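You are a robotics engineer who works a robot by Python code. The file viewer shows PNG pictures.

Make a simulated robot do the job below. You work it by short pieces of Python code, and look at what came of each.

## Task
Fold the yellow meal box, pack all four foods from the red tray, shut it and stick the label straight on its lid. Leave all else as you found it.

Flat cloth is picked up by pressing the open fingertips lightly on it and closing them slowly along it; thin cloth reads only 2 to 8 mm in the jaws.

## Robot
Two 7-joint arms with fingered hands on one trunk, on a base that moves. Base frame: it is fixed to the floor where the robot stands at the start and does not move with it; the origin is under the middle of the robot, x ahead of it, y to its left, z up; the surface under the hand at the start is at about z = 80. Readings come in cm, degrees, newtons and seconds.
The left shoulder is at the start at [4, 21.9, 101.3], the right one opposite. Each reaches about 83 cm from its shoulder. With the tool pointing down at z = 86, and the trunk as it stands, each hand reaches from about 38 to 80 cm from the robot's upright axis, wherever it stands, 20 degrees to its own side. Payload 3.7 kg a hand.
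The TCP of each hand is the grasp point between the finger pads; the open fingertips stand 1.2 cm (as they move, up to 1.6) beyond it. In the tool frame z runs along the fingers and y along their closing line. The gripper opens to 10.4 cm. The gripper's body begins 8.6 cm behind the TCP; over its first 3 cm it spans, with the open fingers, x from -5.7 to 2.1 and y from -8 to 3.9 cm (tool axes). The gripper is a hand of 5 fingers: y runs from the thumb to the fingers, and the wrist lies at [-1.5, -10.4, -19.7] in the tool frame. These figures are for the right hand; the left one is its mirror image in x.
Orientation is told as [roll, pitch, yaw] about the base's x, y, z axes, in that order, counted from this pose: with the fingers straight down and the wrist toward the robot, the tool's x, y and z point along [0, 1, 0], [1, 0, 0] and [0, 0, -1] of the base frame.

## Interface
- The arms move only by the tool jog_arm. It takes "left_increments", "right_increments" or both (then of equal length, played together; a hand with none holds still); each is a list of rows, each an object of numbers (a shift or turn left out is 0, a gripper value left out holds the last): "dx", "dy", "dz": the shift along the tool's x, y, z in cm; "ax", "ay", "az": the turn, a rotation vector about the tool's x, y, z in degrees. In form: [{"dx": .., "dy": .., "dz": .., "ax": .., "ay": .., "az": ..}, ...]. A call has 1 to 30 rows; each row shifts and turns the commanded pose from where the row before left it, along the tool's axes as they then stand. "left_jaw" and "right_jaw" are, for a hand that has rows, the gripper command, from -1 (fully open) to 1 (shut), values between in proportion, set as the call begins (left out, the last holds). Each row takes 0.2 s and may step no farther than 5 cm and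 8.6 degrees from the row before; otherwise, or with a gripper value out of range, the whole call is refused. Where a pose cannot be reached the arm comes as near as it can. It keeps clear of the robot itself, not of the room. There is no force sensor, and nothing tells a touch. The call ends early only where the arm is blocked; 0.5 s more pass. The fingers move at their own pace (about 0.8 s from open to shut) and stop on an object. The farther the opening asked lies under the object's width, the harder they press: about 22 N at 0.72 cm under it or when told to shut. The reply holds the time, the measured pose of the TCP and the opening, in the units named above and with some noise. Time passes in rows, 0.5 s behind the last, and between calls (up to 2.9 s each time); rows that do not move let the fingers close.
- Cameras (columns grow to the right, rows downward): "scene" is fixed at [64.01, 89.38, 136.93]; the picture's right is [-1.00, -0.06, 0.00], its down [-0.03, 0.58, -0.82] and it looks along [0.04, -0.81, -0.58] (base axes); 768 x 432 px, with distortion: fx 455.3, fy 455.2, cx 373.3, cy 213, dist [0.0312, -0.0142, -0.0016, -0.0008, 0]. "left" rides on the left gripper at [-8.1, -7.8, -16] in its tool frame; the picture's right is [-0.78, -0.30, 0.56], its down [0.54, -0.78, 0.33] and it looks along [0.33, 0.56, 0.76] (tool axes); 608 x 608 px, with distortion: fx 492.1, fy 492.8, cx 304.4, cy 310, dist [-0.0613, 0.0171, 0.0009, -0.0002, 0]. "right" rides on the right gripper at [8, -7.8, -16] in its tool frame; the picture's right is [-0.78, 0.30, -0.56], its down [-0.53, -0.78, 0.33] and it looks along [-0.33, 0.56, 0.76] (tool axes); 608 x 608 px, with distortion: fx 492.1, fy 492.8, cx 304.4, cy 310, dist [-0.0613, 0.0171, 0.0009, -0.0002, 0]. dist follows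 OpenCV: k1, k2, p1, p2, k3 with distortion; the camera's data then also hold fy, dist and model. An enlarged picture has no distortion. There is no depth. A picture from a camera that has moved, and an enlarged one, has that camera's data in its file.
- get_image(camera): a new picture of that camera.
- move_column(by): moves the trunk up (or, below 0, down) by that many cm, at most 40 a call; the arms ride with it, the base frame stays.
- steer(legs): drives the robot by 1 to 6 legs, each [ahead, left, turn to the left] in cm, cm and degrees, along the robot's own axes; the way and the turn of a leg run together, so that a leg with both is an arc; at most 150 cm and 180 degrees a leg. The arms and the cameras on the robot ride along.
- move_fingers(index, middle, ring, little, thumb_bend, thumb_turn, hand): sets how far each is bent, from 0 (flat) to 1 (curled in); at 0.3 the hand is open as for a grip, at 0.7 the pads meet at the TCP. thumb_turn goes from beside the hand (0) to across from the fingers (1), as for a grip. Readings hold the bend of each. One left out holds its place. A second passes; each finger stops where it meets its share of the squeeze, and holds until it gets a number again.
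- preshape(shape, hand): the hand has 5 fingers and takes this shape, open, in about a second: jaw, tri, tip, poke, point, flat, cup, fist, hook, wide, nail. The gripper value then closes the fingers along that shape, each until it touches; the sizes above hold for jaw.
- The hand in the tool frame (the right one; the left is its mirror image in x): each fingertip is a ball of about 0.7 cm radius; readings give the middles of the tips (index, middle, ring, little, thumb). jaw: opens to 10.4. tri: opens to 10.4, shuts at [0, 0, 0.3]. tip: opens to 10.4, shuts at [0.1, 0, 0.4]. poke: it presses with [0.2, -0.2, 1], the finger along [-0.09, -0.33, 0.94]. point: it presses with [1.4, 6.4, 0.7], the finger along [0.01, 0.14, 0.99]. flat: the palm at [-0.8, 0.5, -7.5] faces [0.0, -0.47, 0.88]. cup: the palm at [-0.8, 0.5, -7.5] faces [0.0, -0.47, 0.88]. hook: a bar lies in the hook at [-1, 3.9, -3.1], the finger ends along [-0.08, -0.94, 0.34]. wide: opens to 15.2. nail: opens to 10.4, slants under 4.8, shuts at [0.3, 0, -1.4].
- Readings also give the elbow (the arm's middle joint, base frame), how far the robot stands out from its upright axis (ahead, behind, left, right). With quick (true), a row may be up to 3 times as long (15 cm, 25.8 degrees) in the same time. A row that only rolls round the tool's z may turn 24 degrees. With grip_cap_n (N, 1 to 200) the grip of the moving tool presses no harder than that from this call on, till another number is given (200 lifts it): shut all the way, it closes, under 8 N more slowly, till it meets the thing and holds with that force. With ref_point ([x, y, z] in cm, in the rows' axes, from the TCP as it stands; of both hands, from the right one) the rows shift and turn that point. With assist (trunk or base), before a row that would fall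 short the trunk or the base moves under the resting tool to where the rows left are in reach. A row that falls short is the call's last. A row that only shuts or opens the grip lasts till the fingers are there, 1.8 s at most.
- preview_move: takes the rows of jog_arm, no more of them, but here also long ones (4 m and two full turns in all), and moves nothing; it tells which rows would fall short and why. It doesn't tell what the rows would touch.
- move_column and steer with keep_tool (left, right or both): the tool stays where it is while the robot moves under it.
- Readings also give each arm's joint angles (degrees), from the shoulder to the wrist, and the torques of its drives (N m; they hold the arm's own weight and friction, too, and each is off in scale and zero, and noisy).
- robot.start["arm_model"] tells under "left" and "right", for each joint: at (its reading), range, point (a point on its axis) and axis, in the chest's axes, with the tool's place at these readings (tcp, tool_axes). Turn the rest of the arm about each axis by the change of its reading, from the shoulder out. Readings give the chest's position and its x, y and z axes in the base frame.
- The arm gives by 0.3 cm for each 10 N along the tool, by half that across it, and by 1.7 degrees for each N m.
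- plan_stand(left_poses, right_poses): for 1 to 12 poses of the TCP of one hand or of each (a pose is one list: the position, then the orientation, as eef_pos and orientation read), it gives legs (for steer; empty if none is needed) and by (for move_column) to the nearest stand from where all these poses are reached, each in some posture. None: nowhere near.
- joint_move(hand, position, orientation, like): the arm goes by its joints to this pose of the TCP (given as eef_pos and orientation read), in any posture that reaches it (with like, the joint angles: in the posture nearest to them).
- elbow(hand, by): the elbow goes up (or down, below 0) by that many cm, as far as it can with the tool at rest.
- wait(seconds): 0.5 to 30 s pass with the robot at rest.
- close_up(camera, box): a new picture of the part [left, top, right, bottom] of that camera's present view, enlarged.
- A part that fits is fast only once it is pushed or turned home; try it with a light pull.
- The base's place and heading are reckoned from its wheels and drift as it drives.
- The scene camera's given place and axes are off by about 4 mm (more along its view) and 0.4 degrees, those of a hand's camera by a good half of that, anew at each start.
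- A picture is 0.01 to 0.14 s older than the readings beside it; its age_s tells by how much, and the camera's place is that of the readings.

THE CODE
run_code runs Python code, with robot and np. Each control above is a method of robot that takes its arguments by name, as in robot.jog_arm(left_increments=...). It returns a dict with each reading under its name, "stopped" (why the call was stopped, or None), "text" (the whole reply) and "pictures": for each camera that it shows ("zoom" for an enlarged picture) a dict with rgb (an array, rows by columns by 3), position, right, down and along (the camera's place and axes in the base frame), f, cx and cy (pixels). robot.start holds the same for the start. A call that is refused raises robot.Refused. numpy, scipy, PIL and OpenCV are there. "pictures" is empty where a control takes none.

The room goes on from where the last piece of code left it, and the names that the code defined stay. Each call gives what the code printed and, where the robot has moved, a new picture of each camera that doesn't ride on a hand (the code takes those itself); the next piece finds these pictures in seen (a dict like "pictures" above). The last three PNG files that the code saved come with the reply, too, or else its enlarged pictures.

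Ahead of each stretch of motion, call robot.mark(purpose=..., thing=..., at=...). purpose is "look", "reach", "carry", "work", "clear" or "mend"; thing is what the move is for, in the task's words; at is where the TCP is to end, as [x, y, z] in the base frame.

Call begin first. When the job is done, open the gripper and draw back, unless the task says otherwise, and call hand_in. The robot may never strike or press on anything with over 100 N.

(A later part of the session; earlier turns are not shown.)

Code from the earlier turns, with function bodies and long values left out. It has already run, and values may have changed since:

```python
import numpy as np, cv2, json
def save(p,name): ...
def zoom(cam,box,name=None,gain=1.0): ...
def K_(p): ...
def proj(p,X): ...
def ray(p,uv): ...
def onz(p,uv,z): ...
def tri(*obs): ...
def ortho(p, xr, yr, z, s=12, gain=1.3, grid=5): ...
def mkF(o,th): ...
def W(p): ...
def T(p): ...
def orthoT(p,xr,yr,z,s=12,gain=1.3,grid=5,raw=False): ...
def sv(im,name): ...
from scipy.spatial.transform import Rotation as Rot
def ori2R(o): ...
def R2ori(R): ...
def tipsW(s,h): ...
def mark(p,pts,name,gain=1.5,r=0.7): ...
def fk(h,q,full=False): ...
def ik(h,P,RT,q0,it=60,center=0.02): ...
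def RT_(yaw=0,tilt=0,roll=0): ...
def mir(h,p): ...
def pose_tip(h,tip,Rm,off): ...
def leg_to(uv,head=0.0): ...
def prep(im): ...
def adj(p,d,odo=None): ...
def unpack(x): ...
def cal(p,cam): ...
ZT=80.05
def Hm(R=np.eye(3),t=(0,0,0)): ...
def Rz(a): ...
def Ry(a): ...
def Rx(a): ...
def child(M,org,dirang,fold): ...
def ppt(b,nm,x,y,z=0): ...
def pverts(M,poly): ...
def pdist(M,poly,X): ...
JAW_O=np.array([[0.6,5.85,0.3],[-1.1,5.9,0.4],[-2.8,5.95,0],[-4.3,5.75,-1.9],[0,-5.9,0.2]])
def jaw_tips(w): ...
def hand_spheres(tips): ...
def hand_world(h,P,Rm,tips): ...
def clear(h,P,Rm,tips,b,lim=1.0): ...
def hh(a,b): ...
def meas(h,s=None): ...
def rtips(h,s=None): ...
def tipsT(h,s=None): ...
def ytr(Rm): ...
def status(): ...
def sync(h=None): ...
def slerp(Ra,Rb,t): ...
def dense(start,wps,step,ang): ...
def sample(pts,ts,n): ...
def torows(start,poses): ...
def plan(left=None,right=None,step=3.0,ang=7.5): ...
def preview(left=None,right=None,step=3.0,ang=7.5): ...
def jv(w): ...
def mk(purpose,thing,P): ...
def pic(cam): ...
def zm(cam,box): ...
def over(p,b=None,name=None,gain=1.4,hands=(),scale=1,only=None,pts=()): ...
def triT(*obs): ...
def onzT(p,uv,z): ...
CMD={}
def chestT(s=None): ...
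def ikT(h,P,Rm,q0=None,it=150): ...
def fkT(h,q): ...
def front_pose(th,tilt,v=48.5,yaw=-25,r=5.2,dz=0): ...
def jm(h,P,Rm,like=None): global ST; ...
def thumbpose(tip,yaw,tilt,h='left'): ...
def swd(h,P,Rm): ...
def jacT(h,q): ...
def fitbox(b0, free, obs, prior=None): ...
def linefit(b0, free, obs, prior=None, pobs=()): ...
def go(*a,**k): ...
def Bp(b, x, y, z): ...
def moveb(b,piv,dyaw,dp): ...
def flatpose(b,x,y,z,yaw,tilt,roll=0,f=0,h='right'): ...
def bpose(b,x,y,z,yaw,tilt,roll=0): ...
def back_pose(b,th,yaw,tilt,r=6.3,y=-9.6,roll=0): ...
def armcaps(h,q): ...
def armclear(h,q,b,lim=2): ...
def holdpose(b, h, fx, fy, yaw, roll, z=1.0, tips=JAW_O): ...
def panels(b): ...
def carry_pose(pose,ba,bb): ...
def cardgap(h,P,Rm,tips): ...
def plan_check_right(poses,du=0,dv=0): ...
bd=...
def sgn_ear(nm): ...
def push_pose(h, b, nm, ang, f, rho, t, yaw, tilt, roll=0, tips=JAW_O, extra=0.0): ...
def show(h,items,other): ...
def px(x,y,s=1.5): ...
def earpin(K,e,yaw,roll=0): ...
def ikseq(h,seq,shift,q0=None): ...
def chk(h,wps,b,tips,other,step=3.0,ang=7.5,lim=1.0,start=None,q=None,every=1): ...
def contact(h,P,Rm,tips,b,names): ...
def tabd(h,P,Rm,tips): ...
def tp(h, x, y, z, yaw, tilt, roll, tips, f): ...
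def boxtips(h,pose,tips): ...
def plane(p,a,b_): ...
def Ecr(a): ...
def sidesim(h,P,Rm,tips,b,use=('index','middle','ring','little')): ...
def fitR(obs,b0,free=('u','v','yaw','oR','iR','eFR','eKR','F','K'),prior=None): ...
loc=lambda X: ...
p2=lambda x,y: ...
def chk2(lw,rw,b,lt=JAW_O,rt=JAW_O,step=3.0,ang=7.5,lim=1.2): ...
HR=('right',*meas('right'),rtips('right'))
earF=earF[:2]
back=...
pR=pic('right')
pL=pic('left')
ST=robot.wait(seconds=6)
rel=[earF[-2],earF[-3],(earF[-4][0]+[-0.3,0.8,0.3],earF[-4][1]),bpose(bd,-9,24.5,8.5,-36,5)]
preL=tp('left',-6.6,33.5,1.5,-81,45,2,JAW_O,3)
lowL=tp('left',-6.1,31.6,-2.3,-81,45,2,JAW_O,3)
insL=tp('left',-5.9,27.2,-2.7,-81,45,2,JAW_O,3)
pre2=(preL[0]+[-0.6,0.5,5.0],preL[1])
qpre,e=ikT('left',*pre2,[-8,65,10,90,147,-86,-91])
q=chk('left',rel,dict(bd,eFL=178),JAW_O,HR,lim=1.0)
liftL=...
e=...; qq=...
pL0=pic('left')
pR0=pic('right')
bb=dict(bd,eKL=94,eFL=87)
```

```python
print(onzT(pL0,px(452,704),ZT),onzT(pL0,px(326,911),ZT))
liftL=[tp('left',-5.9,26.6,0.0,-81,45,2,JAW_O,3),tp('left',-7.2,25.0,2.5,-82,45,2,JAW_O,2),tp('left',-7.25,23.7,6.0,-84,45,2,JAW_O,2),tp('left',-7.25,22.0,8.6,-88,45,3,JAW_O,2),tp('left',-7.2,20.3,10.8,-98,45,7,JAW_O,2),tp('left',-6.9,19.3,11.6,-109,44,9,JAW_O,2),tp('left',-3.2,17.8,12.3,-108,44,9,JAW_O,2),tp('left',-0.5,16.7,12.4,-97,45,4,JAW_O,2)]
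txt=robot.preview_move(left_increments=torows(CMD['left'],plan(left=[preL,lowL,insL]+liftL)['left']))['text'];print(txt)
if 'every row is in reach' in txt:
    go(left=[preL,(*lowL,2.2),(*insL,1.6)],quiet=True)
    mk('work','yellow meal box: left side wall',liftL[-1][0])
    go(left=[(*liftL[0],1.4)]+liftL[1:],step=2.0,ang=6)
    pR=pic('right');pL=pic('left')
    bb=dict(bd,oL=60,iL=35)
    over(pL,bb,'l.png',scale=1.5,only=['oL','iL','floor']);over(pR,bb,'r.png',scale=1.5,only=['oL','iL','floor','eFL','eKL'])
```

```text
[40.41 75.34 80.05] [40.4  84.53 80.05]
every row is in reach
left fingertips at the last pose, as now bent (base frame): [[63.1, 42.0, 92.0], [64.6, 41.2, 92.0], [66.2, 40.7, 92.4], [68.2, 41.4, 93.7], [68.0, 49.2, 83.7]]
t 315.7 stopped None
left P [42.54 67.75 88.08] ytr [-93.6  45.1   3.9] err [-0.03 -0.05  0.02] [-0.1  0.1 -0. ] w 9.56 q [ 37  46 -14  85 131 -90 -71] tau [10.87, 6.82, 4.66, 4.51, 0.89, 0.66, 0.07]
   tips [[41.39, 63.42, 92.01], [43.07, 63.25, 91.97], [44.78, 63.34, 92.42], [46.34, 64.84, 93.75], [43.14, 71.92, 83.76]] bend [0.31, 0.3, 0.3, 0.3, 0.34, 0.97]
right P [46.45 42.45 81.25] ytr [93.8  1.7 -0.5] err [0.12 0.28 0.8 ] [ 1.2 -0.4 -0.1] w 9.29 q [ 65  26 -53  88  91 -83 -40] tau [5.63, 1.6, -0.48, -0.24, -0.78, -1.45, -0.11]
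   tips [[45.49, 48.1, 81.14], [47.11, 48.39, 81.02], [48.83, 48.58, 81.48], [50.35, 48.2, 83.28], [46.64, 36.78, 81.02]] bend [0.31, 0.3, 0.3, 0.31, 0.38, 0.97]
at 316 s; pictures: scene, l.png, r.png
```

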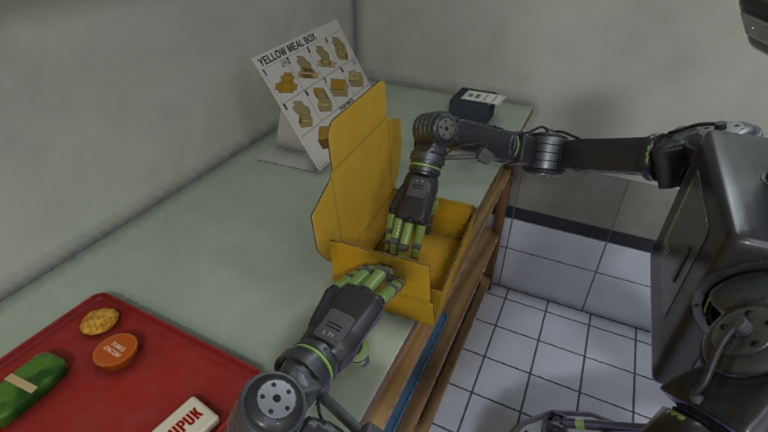

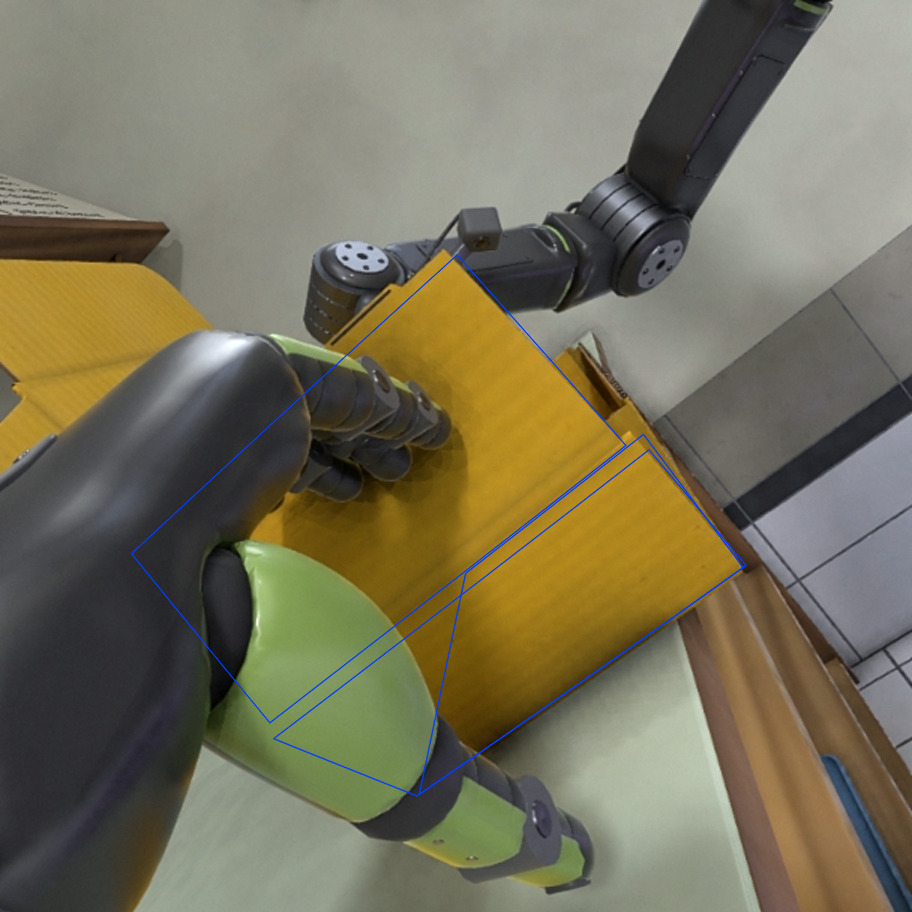

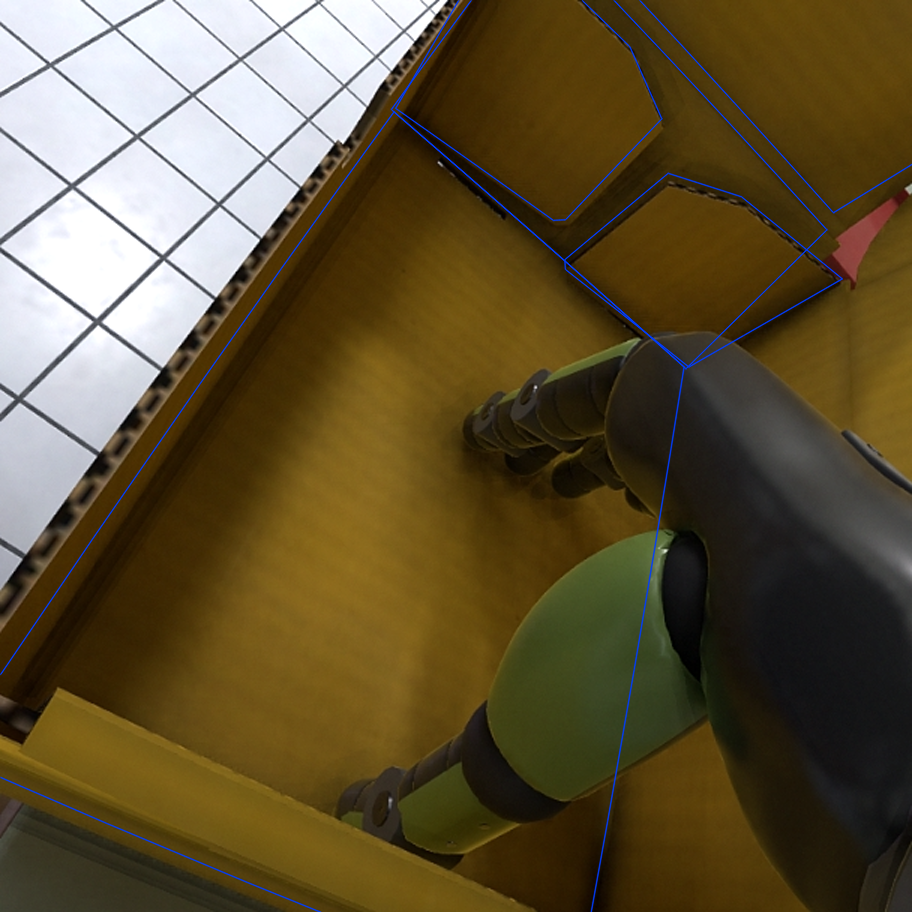

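```python
W49=jaw_tips(4.9)
A=tp('left',-0.6,13.85,13.3,-92,45,1,W49,1);B=tp('left',0.2,10.7,12.5,-90,45,0,W49,1)
C,D,E_,F_=[tp('left',-0.4,y,z,-90,t,0,W49,4) for y,z,t in [(13.55,6.7,43),(13.5,6.0,32),(13.4,5.5,22),(13.35,5.0,12)]]
HR=('right',*meas('right'),rtips('right'))
for p_ in [A,B,C,D,E_,F_]: print(boxtips('left',p_,W49)[1],hh(HR,('left',*p_,W49))[0],clear('left',*p_,W49,dict(bd,oL=86,iL=120),1.0))
mk('work','yellow meal box: left inner wall',F_[0])
go(left=[A,B,C,(*D,1.0)],lj=jv(4.9),step=1.7,ang=5,quiet=True)
e1=meas('left')[0]-CMD['left'][0];print(e1,boxtips('left',meas('left'),rtips('left')))
pR=pic('right');pL=pic('left')
bb=dict(bd,oL=86,iL=94)
over(pL,bb,'l.png',scale=1.5,only=['oL','iL','floor']);over(pR,bb,'r.png',scale=1.5,only=['oL','iL','floor','eFL','eKL'])
```

```text
[-0.6, 13.8, 13.3] 13.2 {}
[0.2, 10.7, 12.5] 10.0 {}
[0.7, 8.8, 10.9] 7.5 {'eFL': ('thumb_tip', 0.4), 'oL': ('thumb_tip', -0.0)}
[0.7, 8.0, 9.2] 6.2 {'eFL': ('thumb_tip', 0.3), 'oL': ('thumb_tip', -0.0)}
[0.7, 7.5, 7.7] 5.3 {'eFL': ('thumb_tip', 0.2), 'oL': ('thumb_tip', -0.1), 'iL': ('middle_tip', 0.7)}
[0.7, 7.1, 6.2] 4.3 {'eFL': ('thumb_tip', 0.1), 'oL': ('thumb_m', -0.1), 'iL': ('middle_tip', -0.5)}
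[ 0.18 -0.02  0.11] [[-0.8, 7.9, 9.4], [0.9, 7.8, 9.3], [2.6, 8.1, 9.7], [4.1, 8.7, 10.9], [-0.2, 13.4, 6.1]]
at 318 s; pictures: scene, l.png, r.png
```

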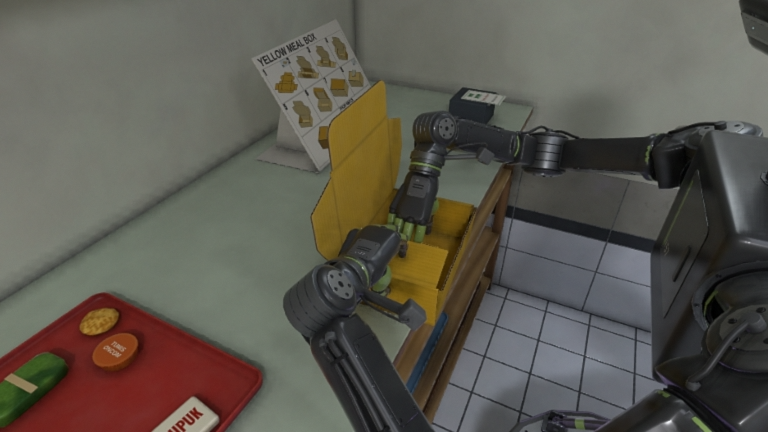

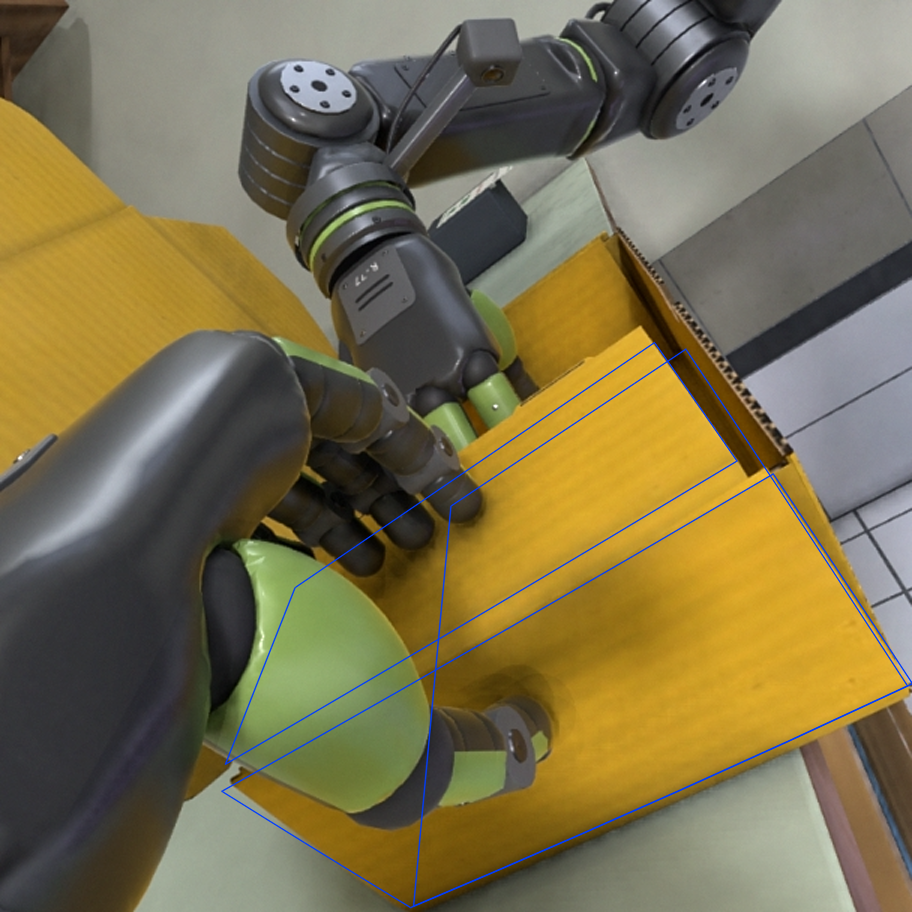

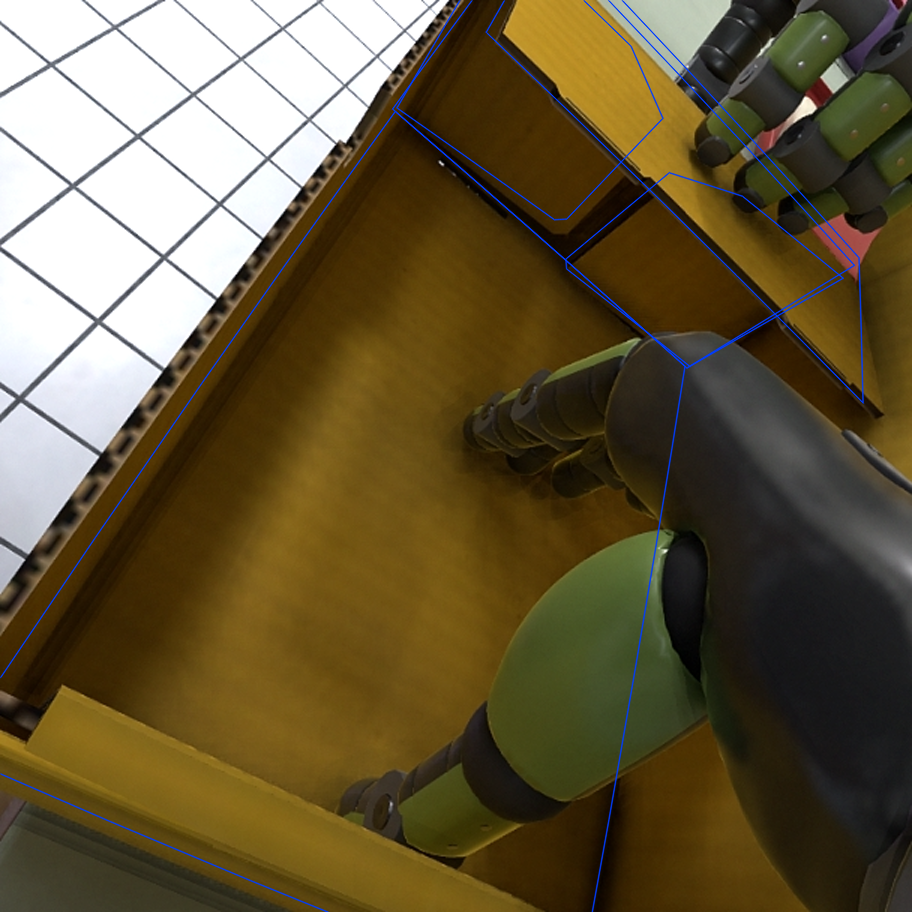

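```python
go(left=[E_,F_],step=0.7,ang=4,quiet=True)
e1=meas('left')[0]-CMD['left'][0];print(e1,boxtips('left',meas('left'),rtips('left')))
if e1[2]<0.6:
    s3=bpose(bd,-0.3,11.1,4.2,-90,4); s4=bpose(bd,-0.3,11.9,3.2,-90,0)
    mk('work','yellow meal box: left inner wall',s4[0])
    go(left=[s3],lj=jv(2.4),step=0.7,ang=3.5,quiet=True)
    print(ST['left_gripper_width'])
    go(left=[s4],lj=1,step=0.4,ang=2)
pR=pic('right');pL=pic('left')
bb=dict(bd,oL=90,iL=180)
over(pL,bb,'l.png',scale=1.5,only=['oL','iL','floor']);over(pR,bb,'r.png',scale=1.5,only=['oL','iL','floor'])
zr=zm('right',[250,60,450,260]);over(zr,None,'zr.png',gain=2.6,scale=1.5)
```

```text
[ 0.18 -0.03  0.2 ] [[-0.8, 6.9, 6.3], [0.8, 6.9, 6.4], [2.6, 7.1, 6.7], [4.1, 7.2, 8.0], [-0.3, 13.3, 5.2]]
3.58
t 324.4 stopped None
left P [45.3  58.56 83.91] ytr [-86.7   0.6   0.2] err [ 0.02 -0.1   0.66] [-0.6 -0.2 -0.1] w 2.47 q [ 62  38 -45  96  93 -88 -36] tau [9.27, 3.61, 2.35, 0.48, -1.0, -0.81, -0.11]
   tips [[44.87, 56.54, 83.55], [46.51, 56.66, 83.44], [48.24, 56.6, 84.09], [49.58, 57.12, 85.11], [45.13, 59.99, 83.78]] bend [0.6, 0.6, 0.6, 0.64, 0.62, 1.0]
right P [46.34 42.45 81.25] ytr [93.9  1.3 -0.5] err [0.   0.28 0.8 ] [ 0.8 -0.4 -0. ] w 9.28 q [ 65  26 -54  88  90 -83 -40] tau [6.38, 2.53, -0.62, -0.34, -0.86, -1.67, -0.26]
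   tips [[45.36, 48.09, 81.1], [46.99, 48.38, 80.98], [48.7, 48.58, 81.44], [50.23, 48.21, 83.24], [46.74, 36.83, 81.06]] bend [0.31, 0.3, 0.3, 0.31, 0.38, 0.97]
at 326 s; pictures: scene, l.png, r.png, zr.png
```

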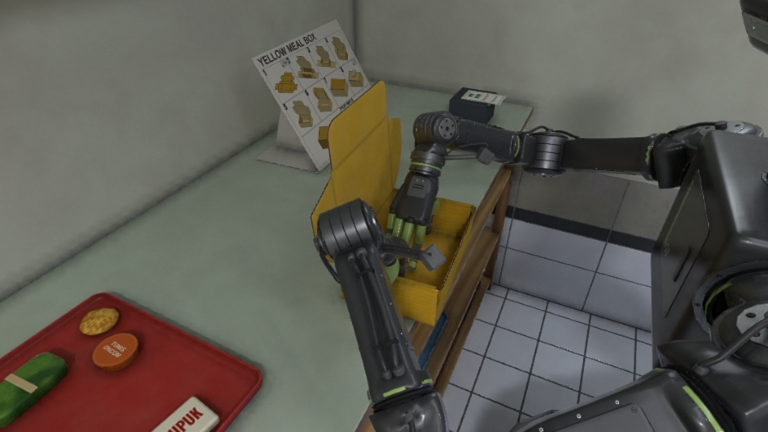

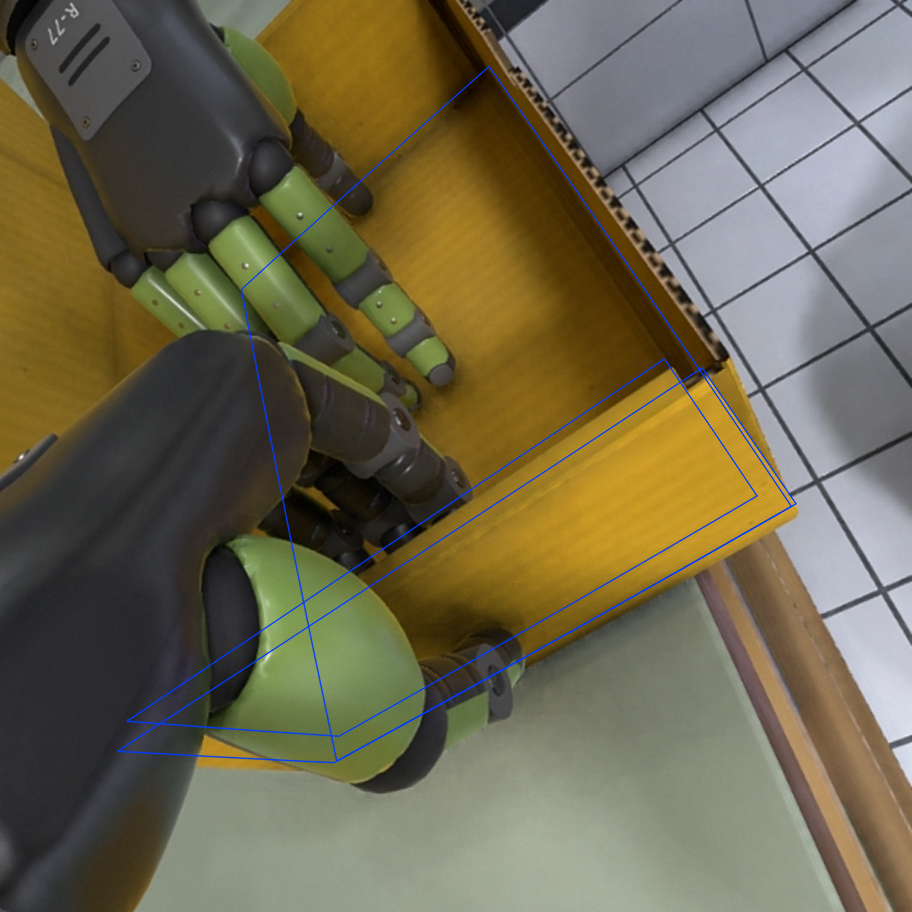

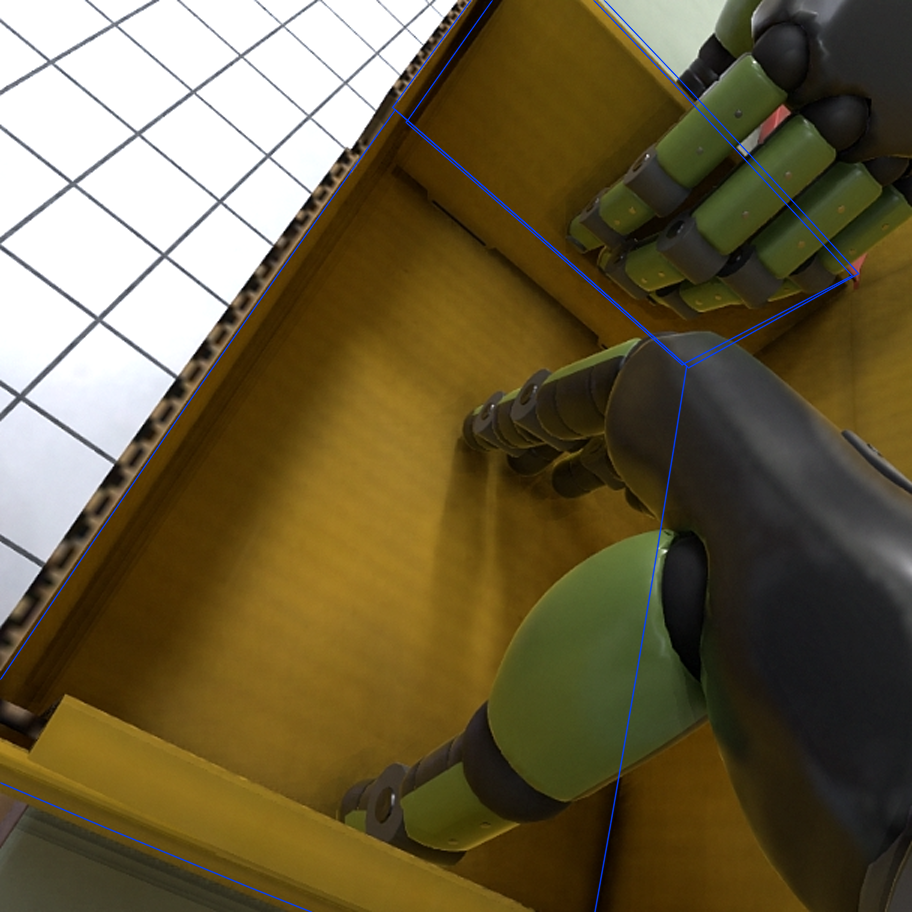

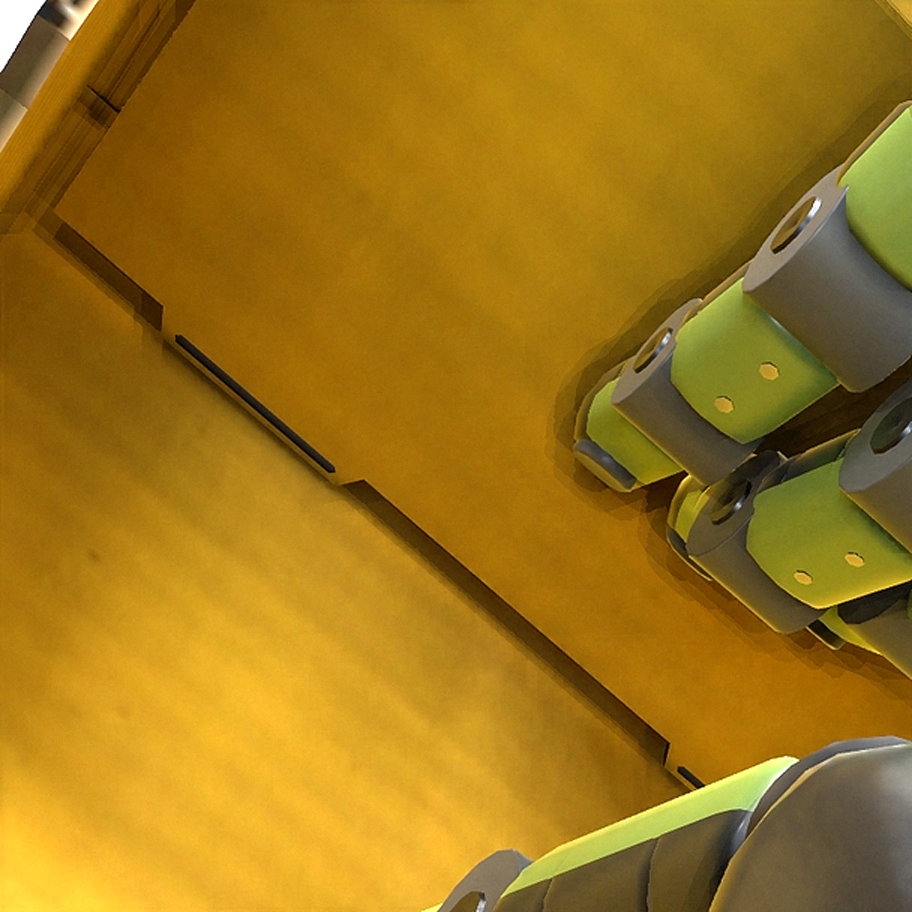

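```python
s5=bpose(bd,-0.3,12.05,4.05,-90,0)
go(left=[s5],lj=1,step=0.3)
pR=pic('right');pL=pic('left')
zr=zm('right',[250,60,450,260]);over(zr,None,'zr.png',gain=2.6,scale=1.5)
over(pL,dict(bd,oL=90,iL=180),'l.png',scale=1.5,only=['oL','iL','floor'])
```

```text
t 328.5 stopped None
left P [45.38 58.48 83.91] ytr [-86.8   0.1  -0.1] err [ 0.1  -0.34 -0.19] [-0.1  0.1 -0.2] w 2.31 q [ 63  38 -45  96  93 -88 -36] tau [15.04, 4.09, 6.62, 1.58, -0.38, 0.06, 0.14]
   tips [[44.91, 56.57, 83.67], [46.58, 56.58, 83.42], [48.31, 56.73, 83.98], [49.66, 57.02, 85.08], [45.2, 59.75, 83.87]] bend [0.61, 0.6, 0.62, 0.64, 0.63, 1.0]
right P [46.37 42.42 81.33] ytr [93.9  1.4 -0.5] err [0.04 0.25 0.88] [ 0.9 -0.4 -0. ] w 9.28 q [ 65  26 -53  88  90 -83 -40] tau [5.93, 2.65, -0.95, -0.06, -0.8, -1.72, -0.34]
   tips [[45.4, 48.06, 81.19], [47.02, 48.35, 81.07], [48.74, 48.55, 81.53], [50.26, 48.18, 83.33], [46.64, 36.78, 81.01]] bend [0.31, 0.3, 0.3, 0.31, 0.38, 0.97]
at 329 s; pictures: scene, zr.png, l.png
```

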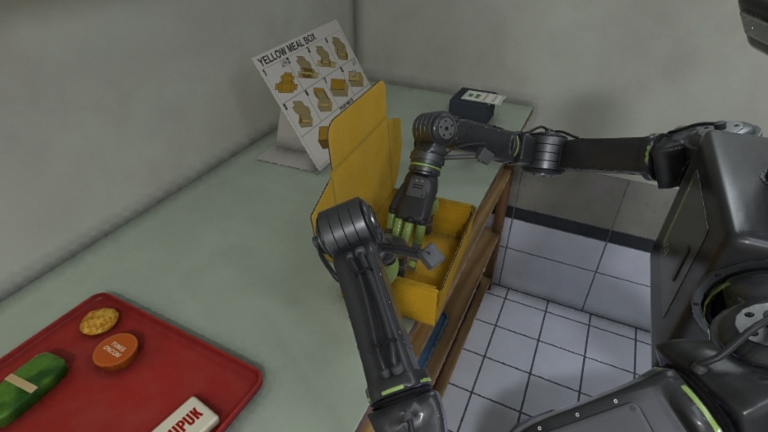

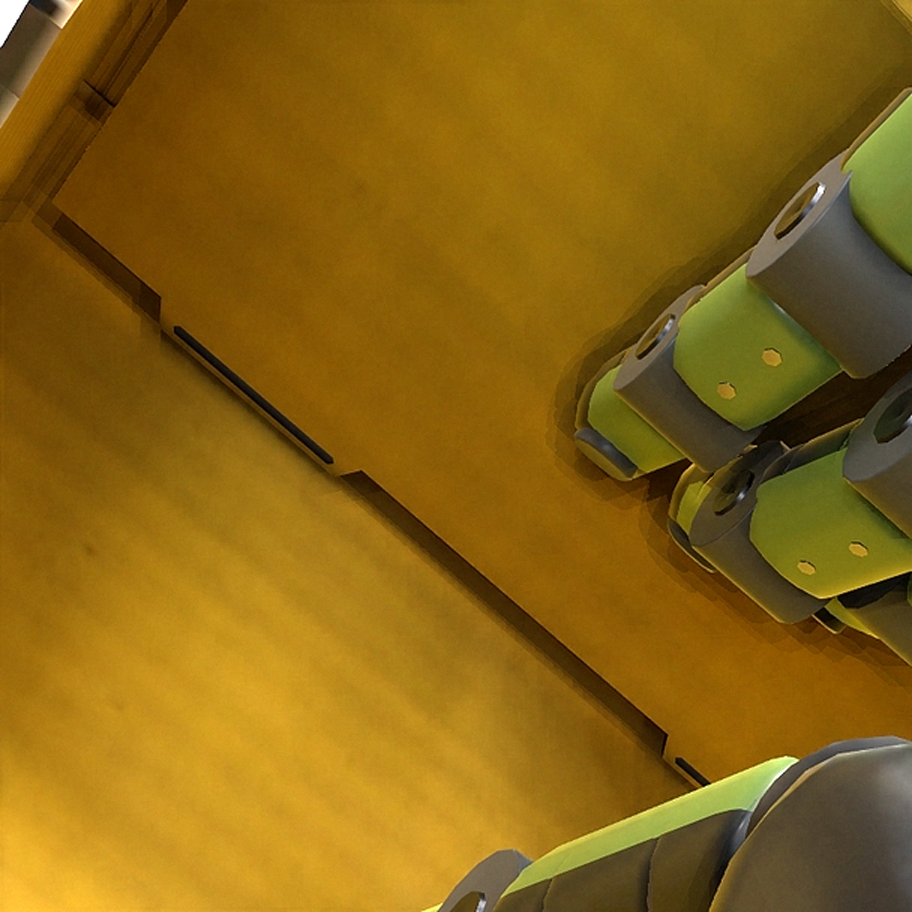

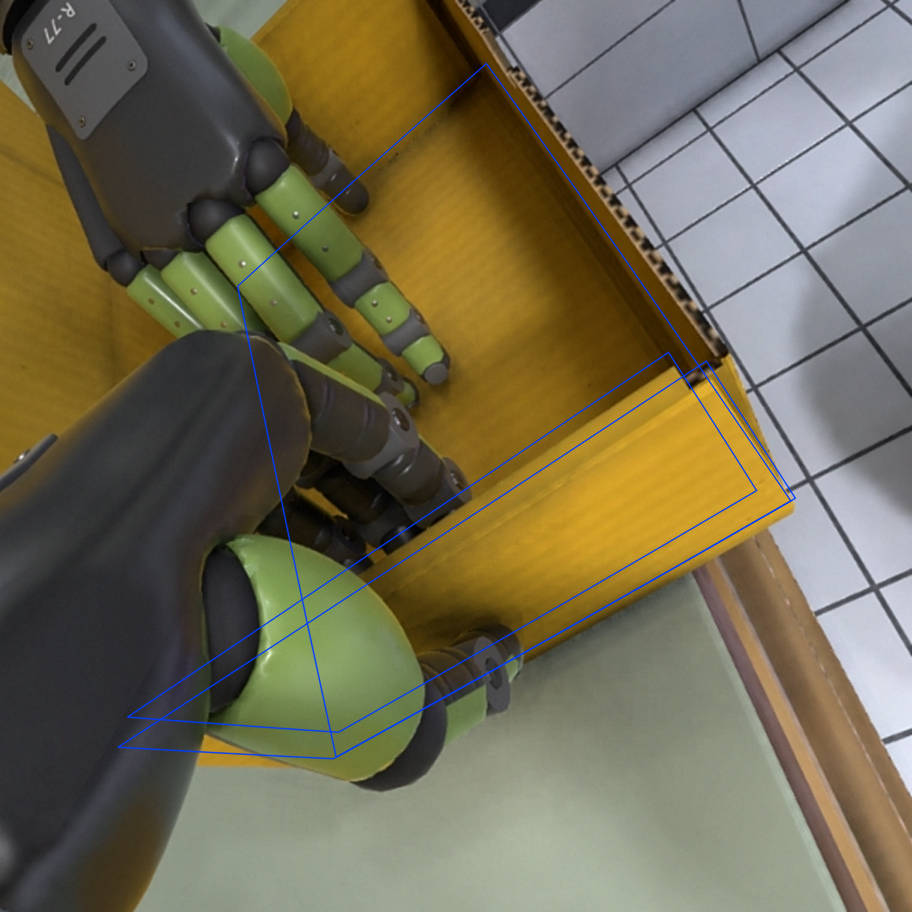

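```python
s6=bpose(bd,-0.3,11.3,2.3,-90,0);s7=bpose(bd,-0.3,12.0,2.55,-90,0)
print(clear('left',*s6,jaw_tips(4),dict(bd,oL=88,iL=158),1),clear('left',*s7,jaw_tips(0.8),dict(bd,oL=90,iL=180),1))
mk('mend','yellow meal box: left inner wall',s7[0])
go(left=[(*bpose(bd,-0.3,11.4,3.7,-90,0),0.5),(*s6,0.6)],lj=jv(4),quiet=True)
print(ST['left_gripper_width'],boxtips('left',meas('left'),rtips('left')))
go(left=[(*s7,0.25)],lj=1)
pR=pic('right');pL=pic('left')
zr=zm('right',[250,60,450,260]);over(zr,None,'zr.png',gain=2.6,scale=1.5)
over(pL,dict(bd,oL=90,iL=180),'l.png',scale=1.5,only=['oL','iL','floor'])
```

```text
{'floor': ('middle_tip', 1.0), 'eFL': ('thumb_p', 0.4), 'oL': ('thumb_p', 0.3), 'iL': ('index_tip', -0.3)} {'eFL': ('thumb_tip', -0.1), 'eKL': ('middle_tip', -0.2), 'oL': ('thumb_tip', 0.1), 'iL': ('index_tip', -0.1)}
3.84 [[-1.1, 8.7, 1.9], [0.7, 8.7, 1.8], [2.4, 8.7, 2.2], [3.7, 8.4, 3.5], [-0.5, 14.2, 2.0]]
t 332.0 stopped None
left P [45.28 58.56 82.65] ytr [-86.5  -0.1   0. ] err [-0.   -0.2   0.05] [0.1 0.  0.1] w 2.53 q [ 61  38 -46  97  92 -87 -37] tau [14.2, 4.05, 6.39, 2.07, 0.15, -0.15, 0.13]
   tips [[44.77, 55.82, 82.3], [46.68, 55.95, 82.25], [48.13, 56.15, 82.55], [49.69, 56.89, 83.82], [45.26, 60.0, 82.34]] bend [0.54, 0.54, 0.56, 0.61, 0.66, 1.0]
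right P [46.41 42.41 81.32] ytr [93.8  1.4 -0.4] err [0.07 0.24 0.87] [ 0.9 -0.3 -0.1] w 9.31 q [ 65  26 -53  88  90 -83 -40] tau [6.27, 3.09, -0.38, -0.92, -1.14, -1.52, -0.35]
   tips [[45.44, 48.05, 81.18], [47.08, 48.39, 81.08], [48.78, 48.54, 81.52], [50.31, 48.16, 83.31], [46.66, 36.77, 81.0]] bend [0.31, 0.3, 0.3, 0.31, 0.38, 0.97]
at 332 s; pictures: scene, zr.png, l.png
```

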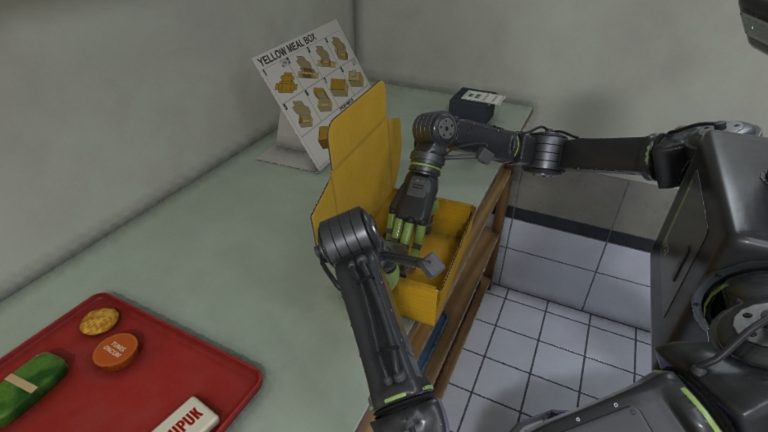

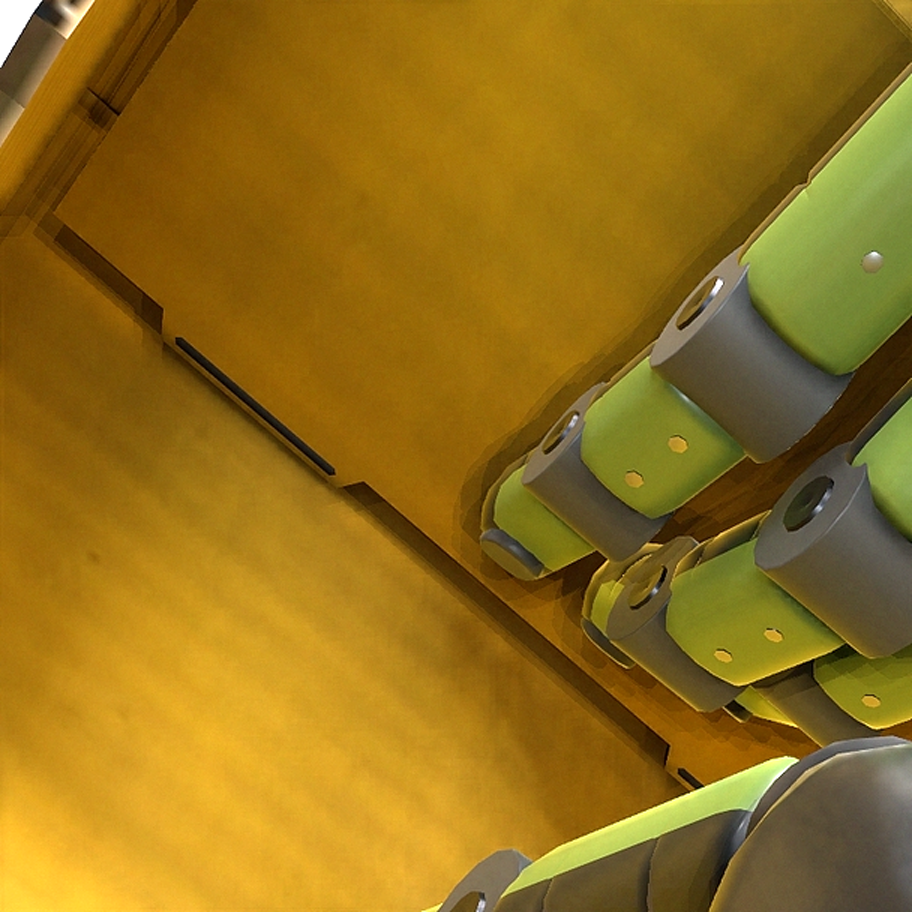

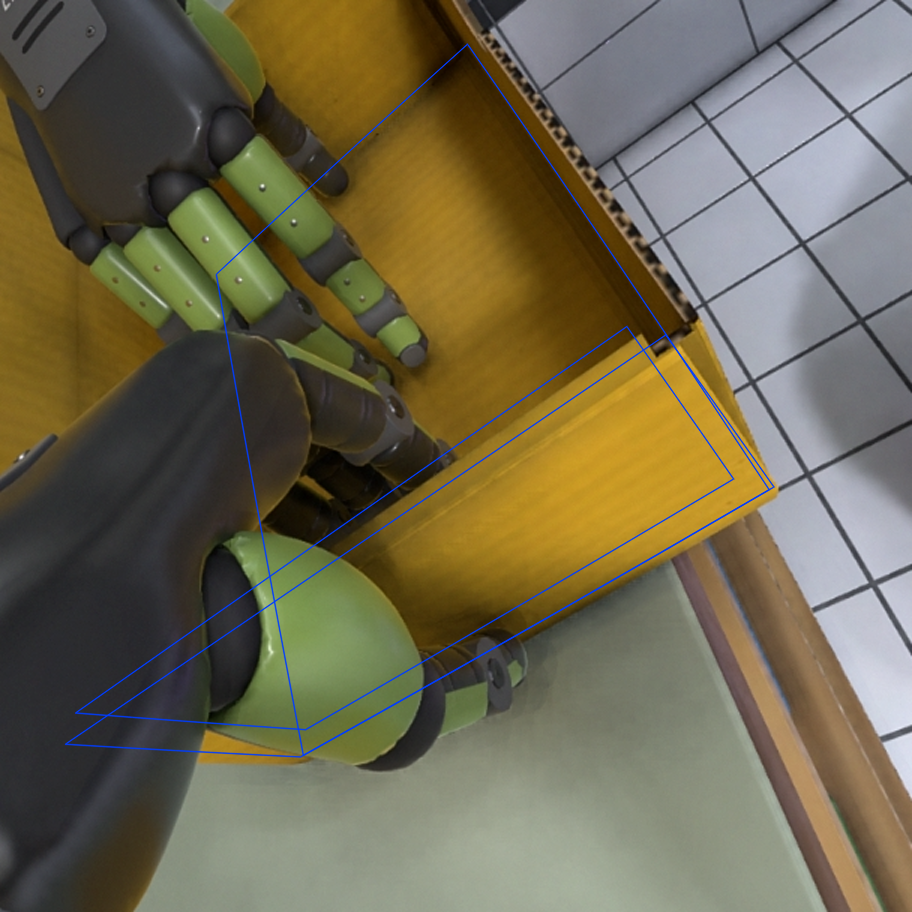

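```python
TL=rtips('left');print(boxtips('left',meas('left'),TL))
f0=loc(CMD['left'][0]+CMD['left'][1]@mir('left',TL[1]))
t1=tp('left',f0[0],f0[1]+0.1,f0[2]+0.1,-90,-12,0,TL,1)
HR=('right',*meas('right'),rtips('right'))
print(clear('left',*t1,TL,dict(bd,oL=87,iL=165),1.5),hh(HR,('left',*t1,TL)))
mk('work','yellow meal box: left inner wall',t1[0])
go(left=[t1],ang=3)
pR=pic('right');pL=pic('left')
zr=zm('right',[250,60,450,260]);over(zr,None,'zr.png',gain=2.6,scale=1.5)
over(pL,dict(bd,oL=90,iL=180),'l.png',scale=1.5,only=['oL','iL','floor'])
```

```text
[[-1.0, 9.1, 2.2], [0.9, 9.1, 2.2], [2.4, 9.2, 2.5], [4.0, 9.9, 3.8], [-0.2, 13.2, 2.3]]
{'floor': ('middle_tip', 1.3), 'eFL': ('thumb_m', -0.1), 'eKL': ('thumb_m', 1.0), 'oL': ('thumb_p', -0.7), 'iL': ('thumb_p', -0.2)} (4.0, 'little_m', 'little_p')
t 333.6 stopped None
left P [45.15 58.89 82.85] ytr [-86.1 -12.1  -0.4] err [-0.13  0.17 -0.4 ] [0.1 0.4 0.5] w 1.85 q [ 68  34 -52  95  87 -95 -32] tau [17.76, -0.66, 8.39, 3.66, 0.97, 1.44, 0.23]
   tips [[44.58, 57.09, 82.2], [46.39, 57.12, 82.26], [48.02, 57.17, 82.45], [49.6, 57.08, 83.71], [45.1, 59.64, 82.78]] bend [0.62, 0.61, 0.62, 0.63, 0.66, 1.0]
right P [46.44 42.43 81.27] ytr [93.9  1.9 -0.5] err [0.11 0.26 0.82] [ 1.4 -0.4 -0. ] w 9.24 q [ 65  26 -53  88  91 -83 -40] tau [5.13, 2.5, -0.78, 0.22, -0.92, -1.21, -0.38]
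   tips [[45.47, 48.07, 81.18], [47.11, 48.4, 81.09], [48.81, 48.56, 81.52], [50.33, 48.17, 83.32], [46.71, 36.79, 80.9]] bend [0.31, 0.3, 0.3, 0.31, 0.38, 0.97]
at 334 s; pictures: scene, zr.png, l.png
```

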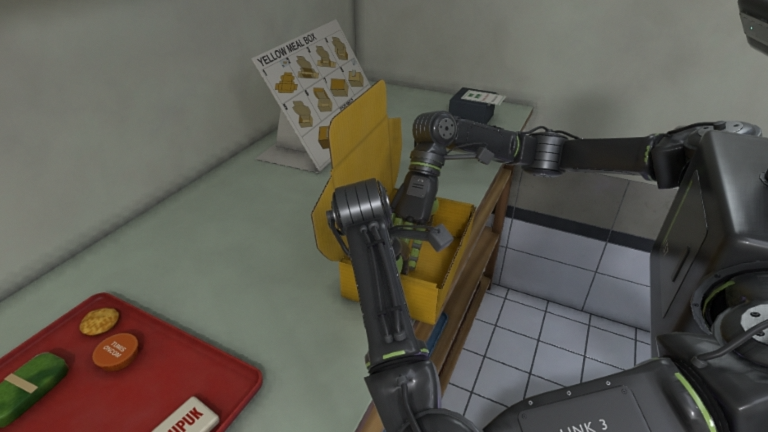

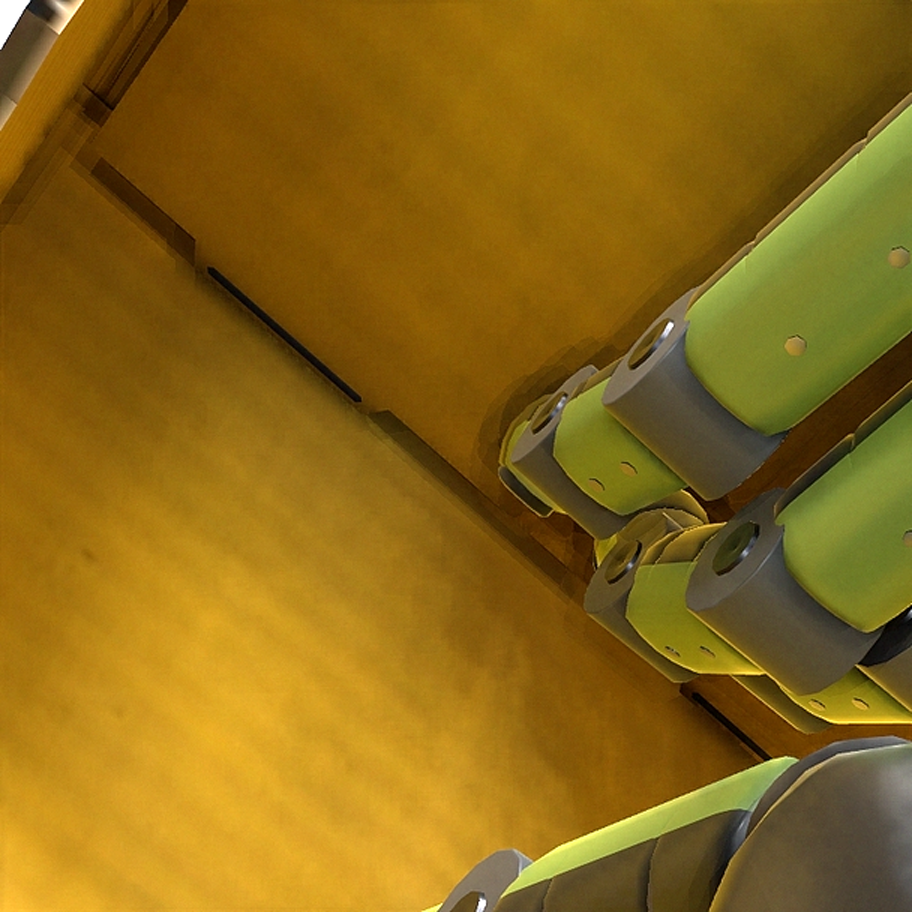

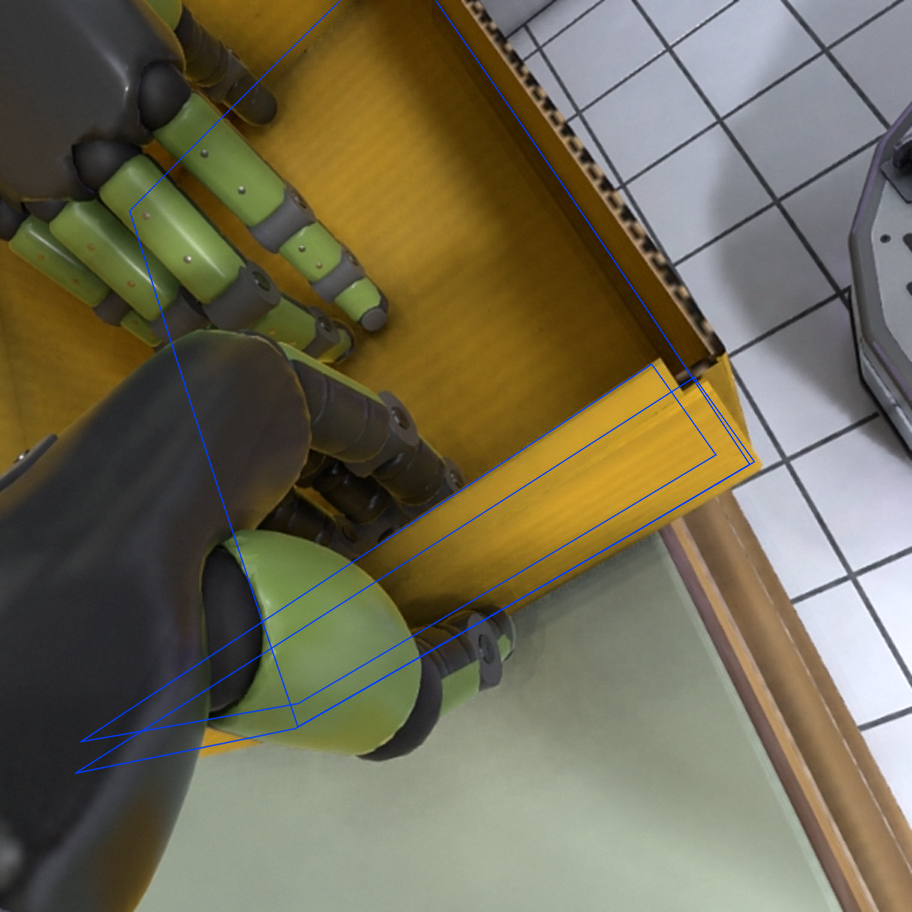

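```python
def rot_about(pose,piv,axis,deg):
    Rr=Rot.from_rotvec(np.radians(deg)*np.array(axis,float)).as_matrix(); return piv+Rr@(pose[0]-piv),Rr@pose[1]
ax=Rz(bd['yaw'])@[1,0,0]
t2=rot_about(CMD['left'],Bp(bd,0,12.3,7.0),ax,7)
t2=(t2[0]+[0,0,0.15],t2[1]);print(ytr(t2[1]),loc(t2[0]),loc(CMD['left'][0]))
go(left=[t2],ang=2)
pR=pic('right');pL=pic('left')
zr=zm('right',[250,60,450,260]);over(zr,None,'zr.png',gain=2.6,scale=1.5)
```

```text
[-86.57 -19.     0.  ] [-0.3  12.42  3.34] [-0.3  11.96  3.2 ]
t 337.1 stopped None
left P [45.27 59.07 83.16] ytr [-86.7 -18.8   0.1] err [ 0.01 -0.12 -0.23] [-0.2 -0.1 -0.2] w 1.38 q [ 71  32 -55  95  84 -99 -30] tau [18.37, 0.99, 8.38, 2.79, 0.15, 0.3, 0.18]
   tips [[44.73, 57.61, 82.38], [46.51, 57.61, 82.27], [48.04, 57.8, 82.65], [49.61, 57.16, 83.85], [45.3, 59.41, 83.17]] bend [0.64, 0.63, 0.64, 0.64, 0.73, 1.0]
right P [46.44 42.24 81.34] ytr [93.9  1.7 -0.5] err [0.1  0.07 0.89] [ 1.2 -0.4 -0. ] w 9.15 q [ 65  26 -53  88  91 -83 -40] tau [5.39, 0.73, -1.23, -0.31, -0.94, -1.1, -0.16]
   tips [[45.46, 47.88, 81.23], [47.1, 48.22, 81.13], [48.8, 48.37, 81.57], [50.33, 47.99, 83.37], [46.89, 36.63, 81.08]] bend [0.31, 0.3, 0.3, 0.31, 0.38, 0.97]
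at 337 s; pictures: scene, zr.png
```

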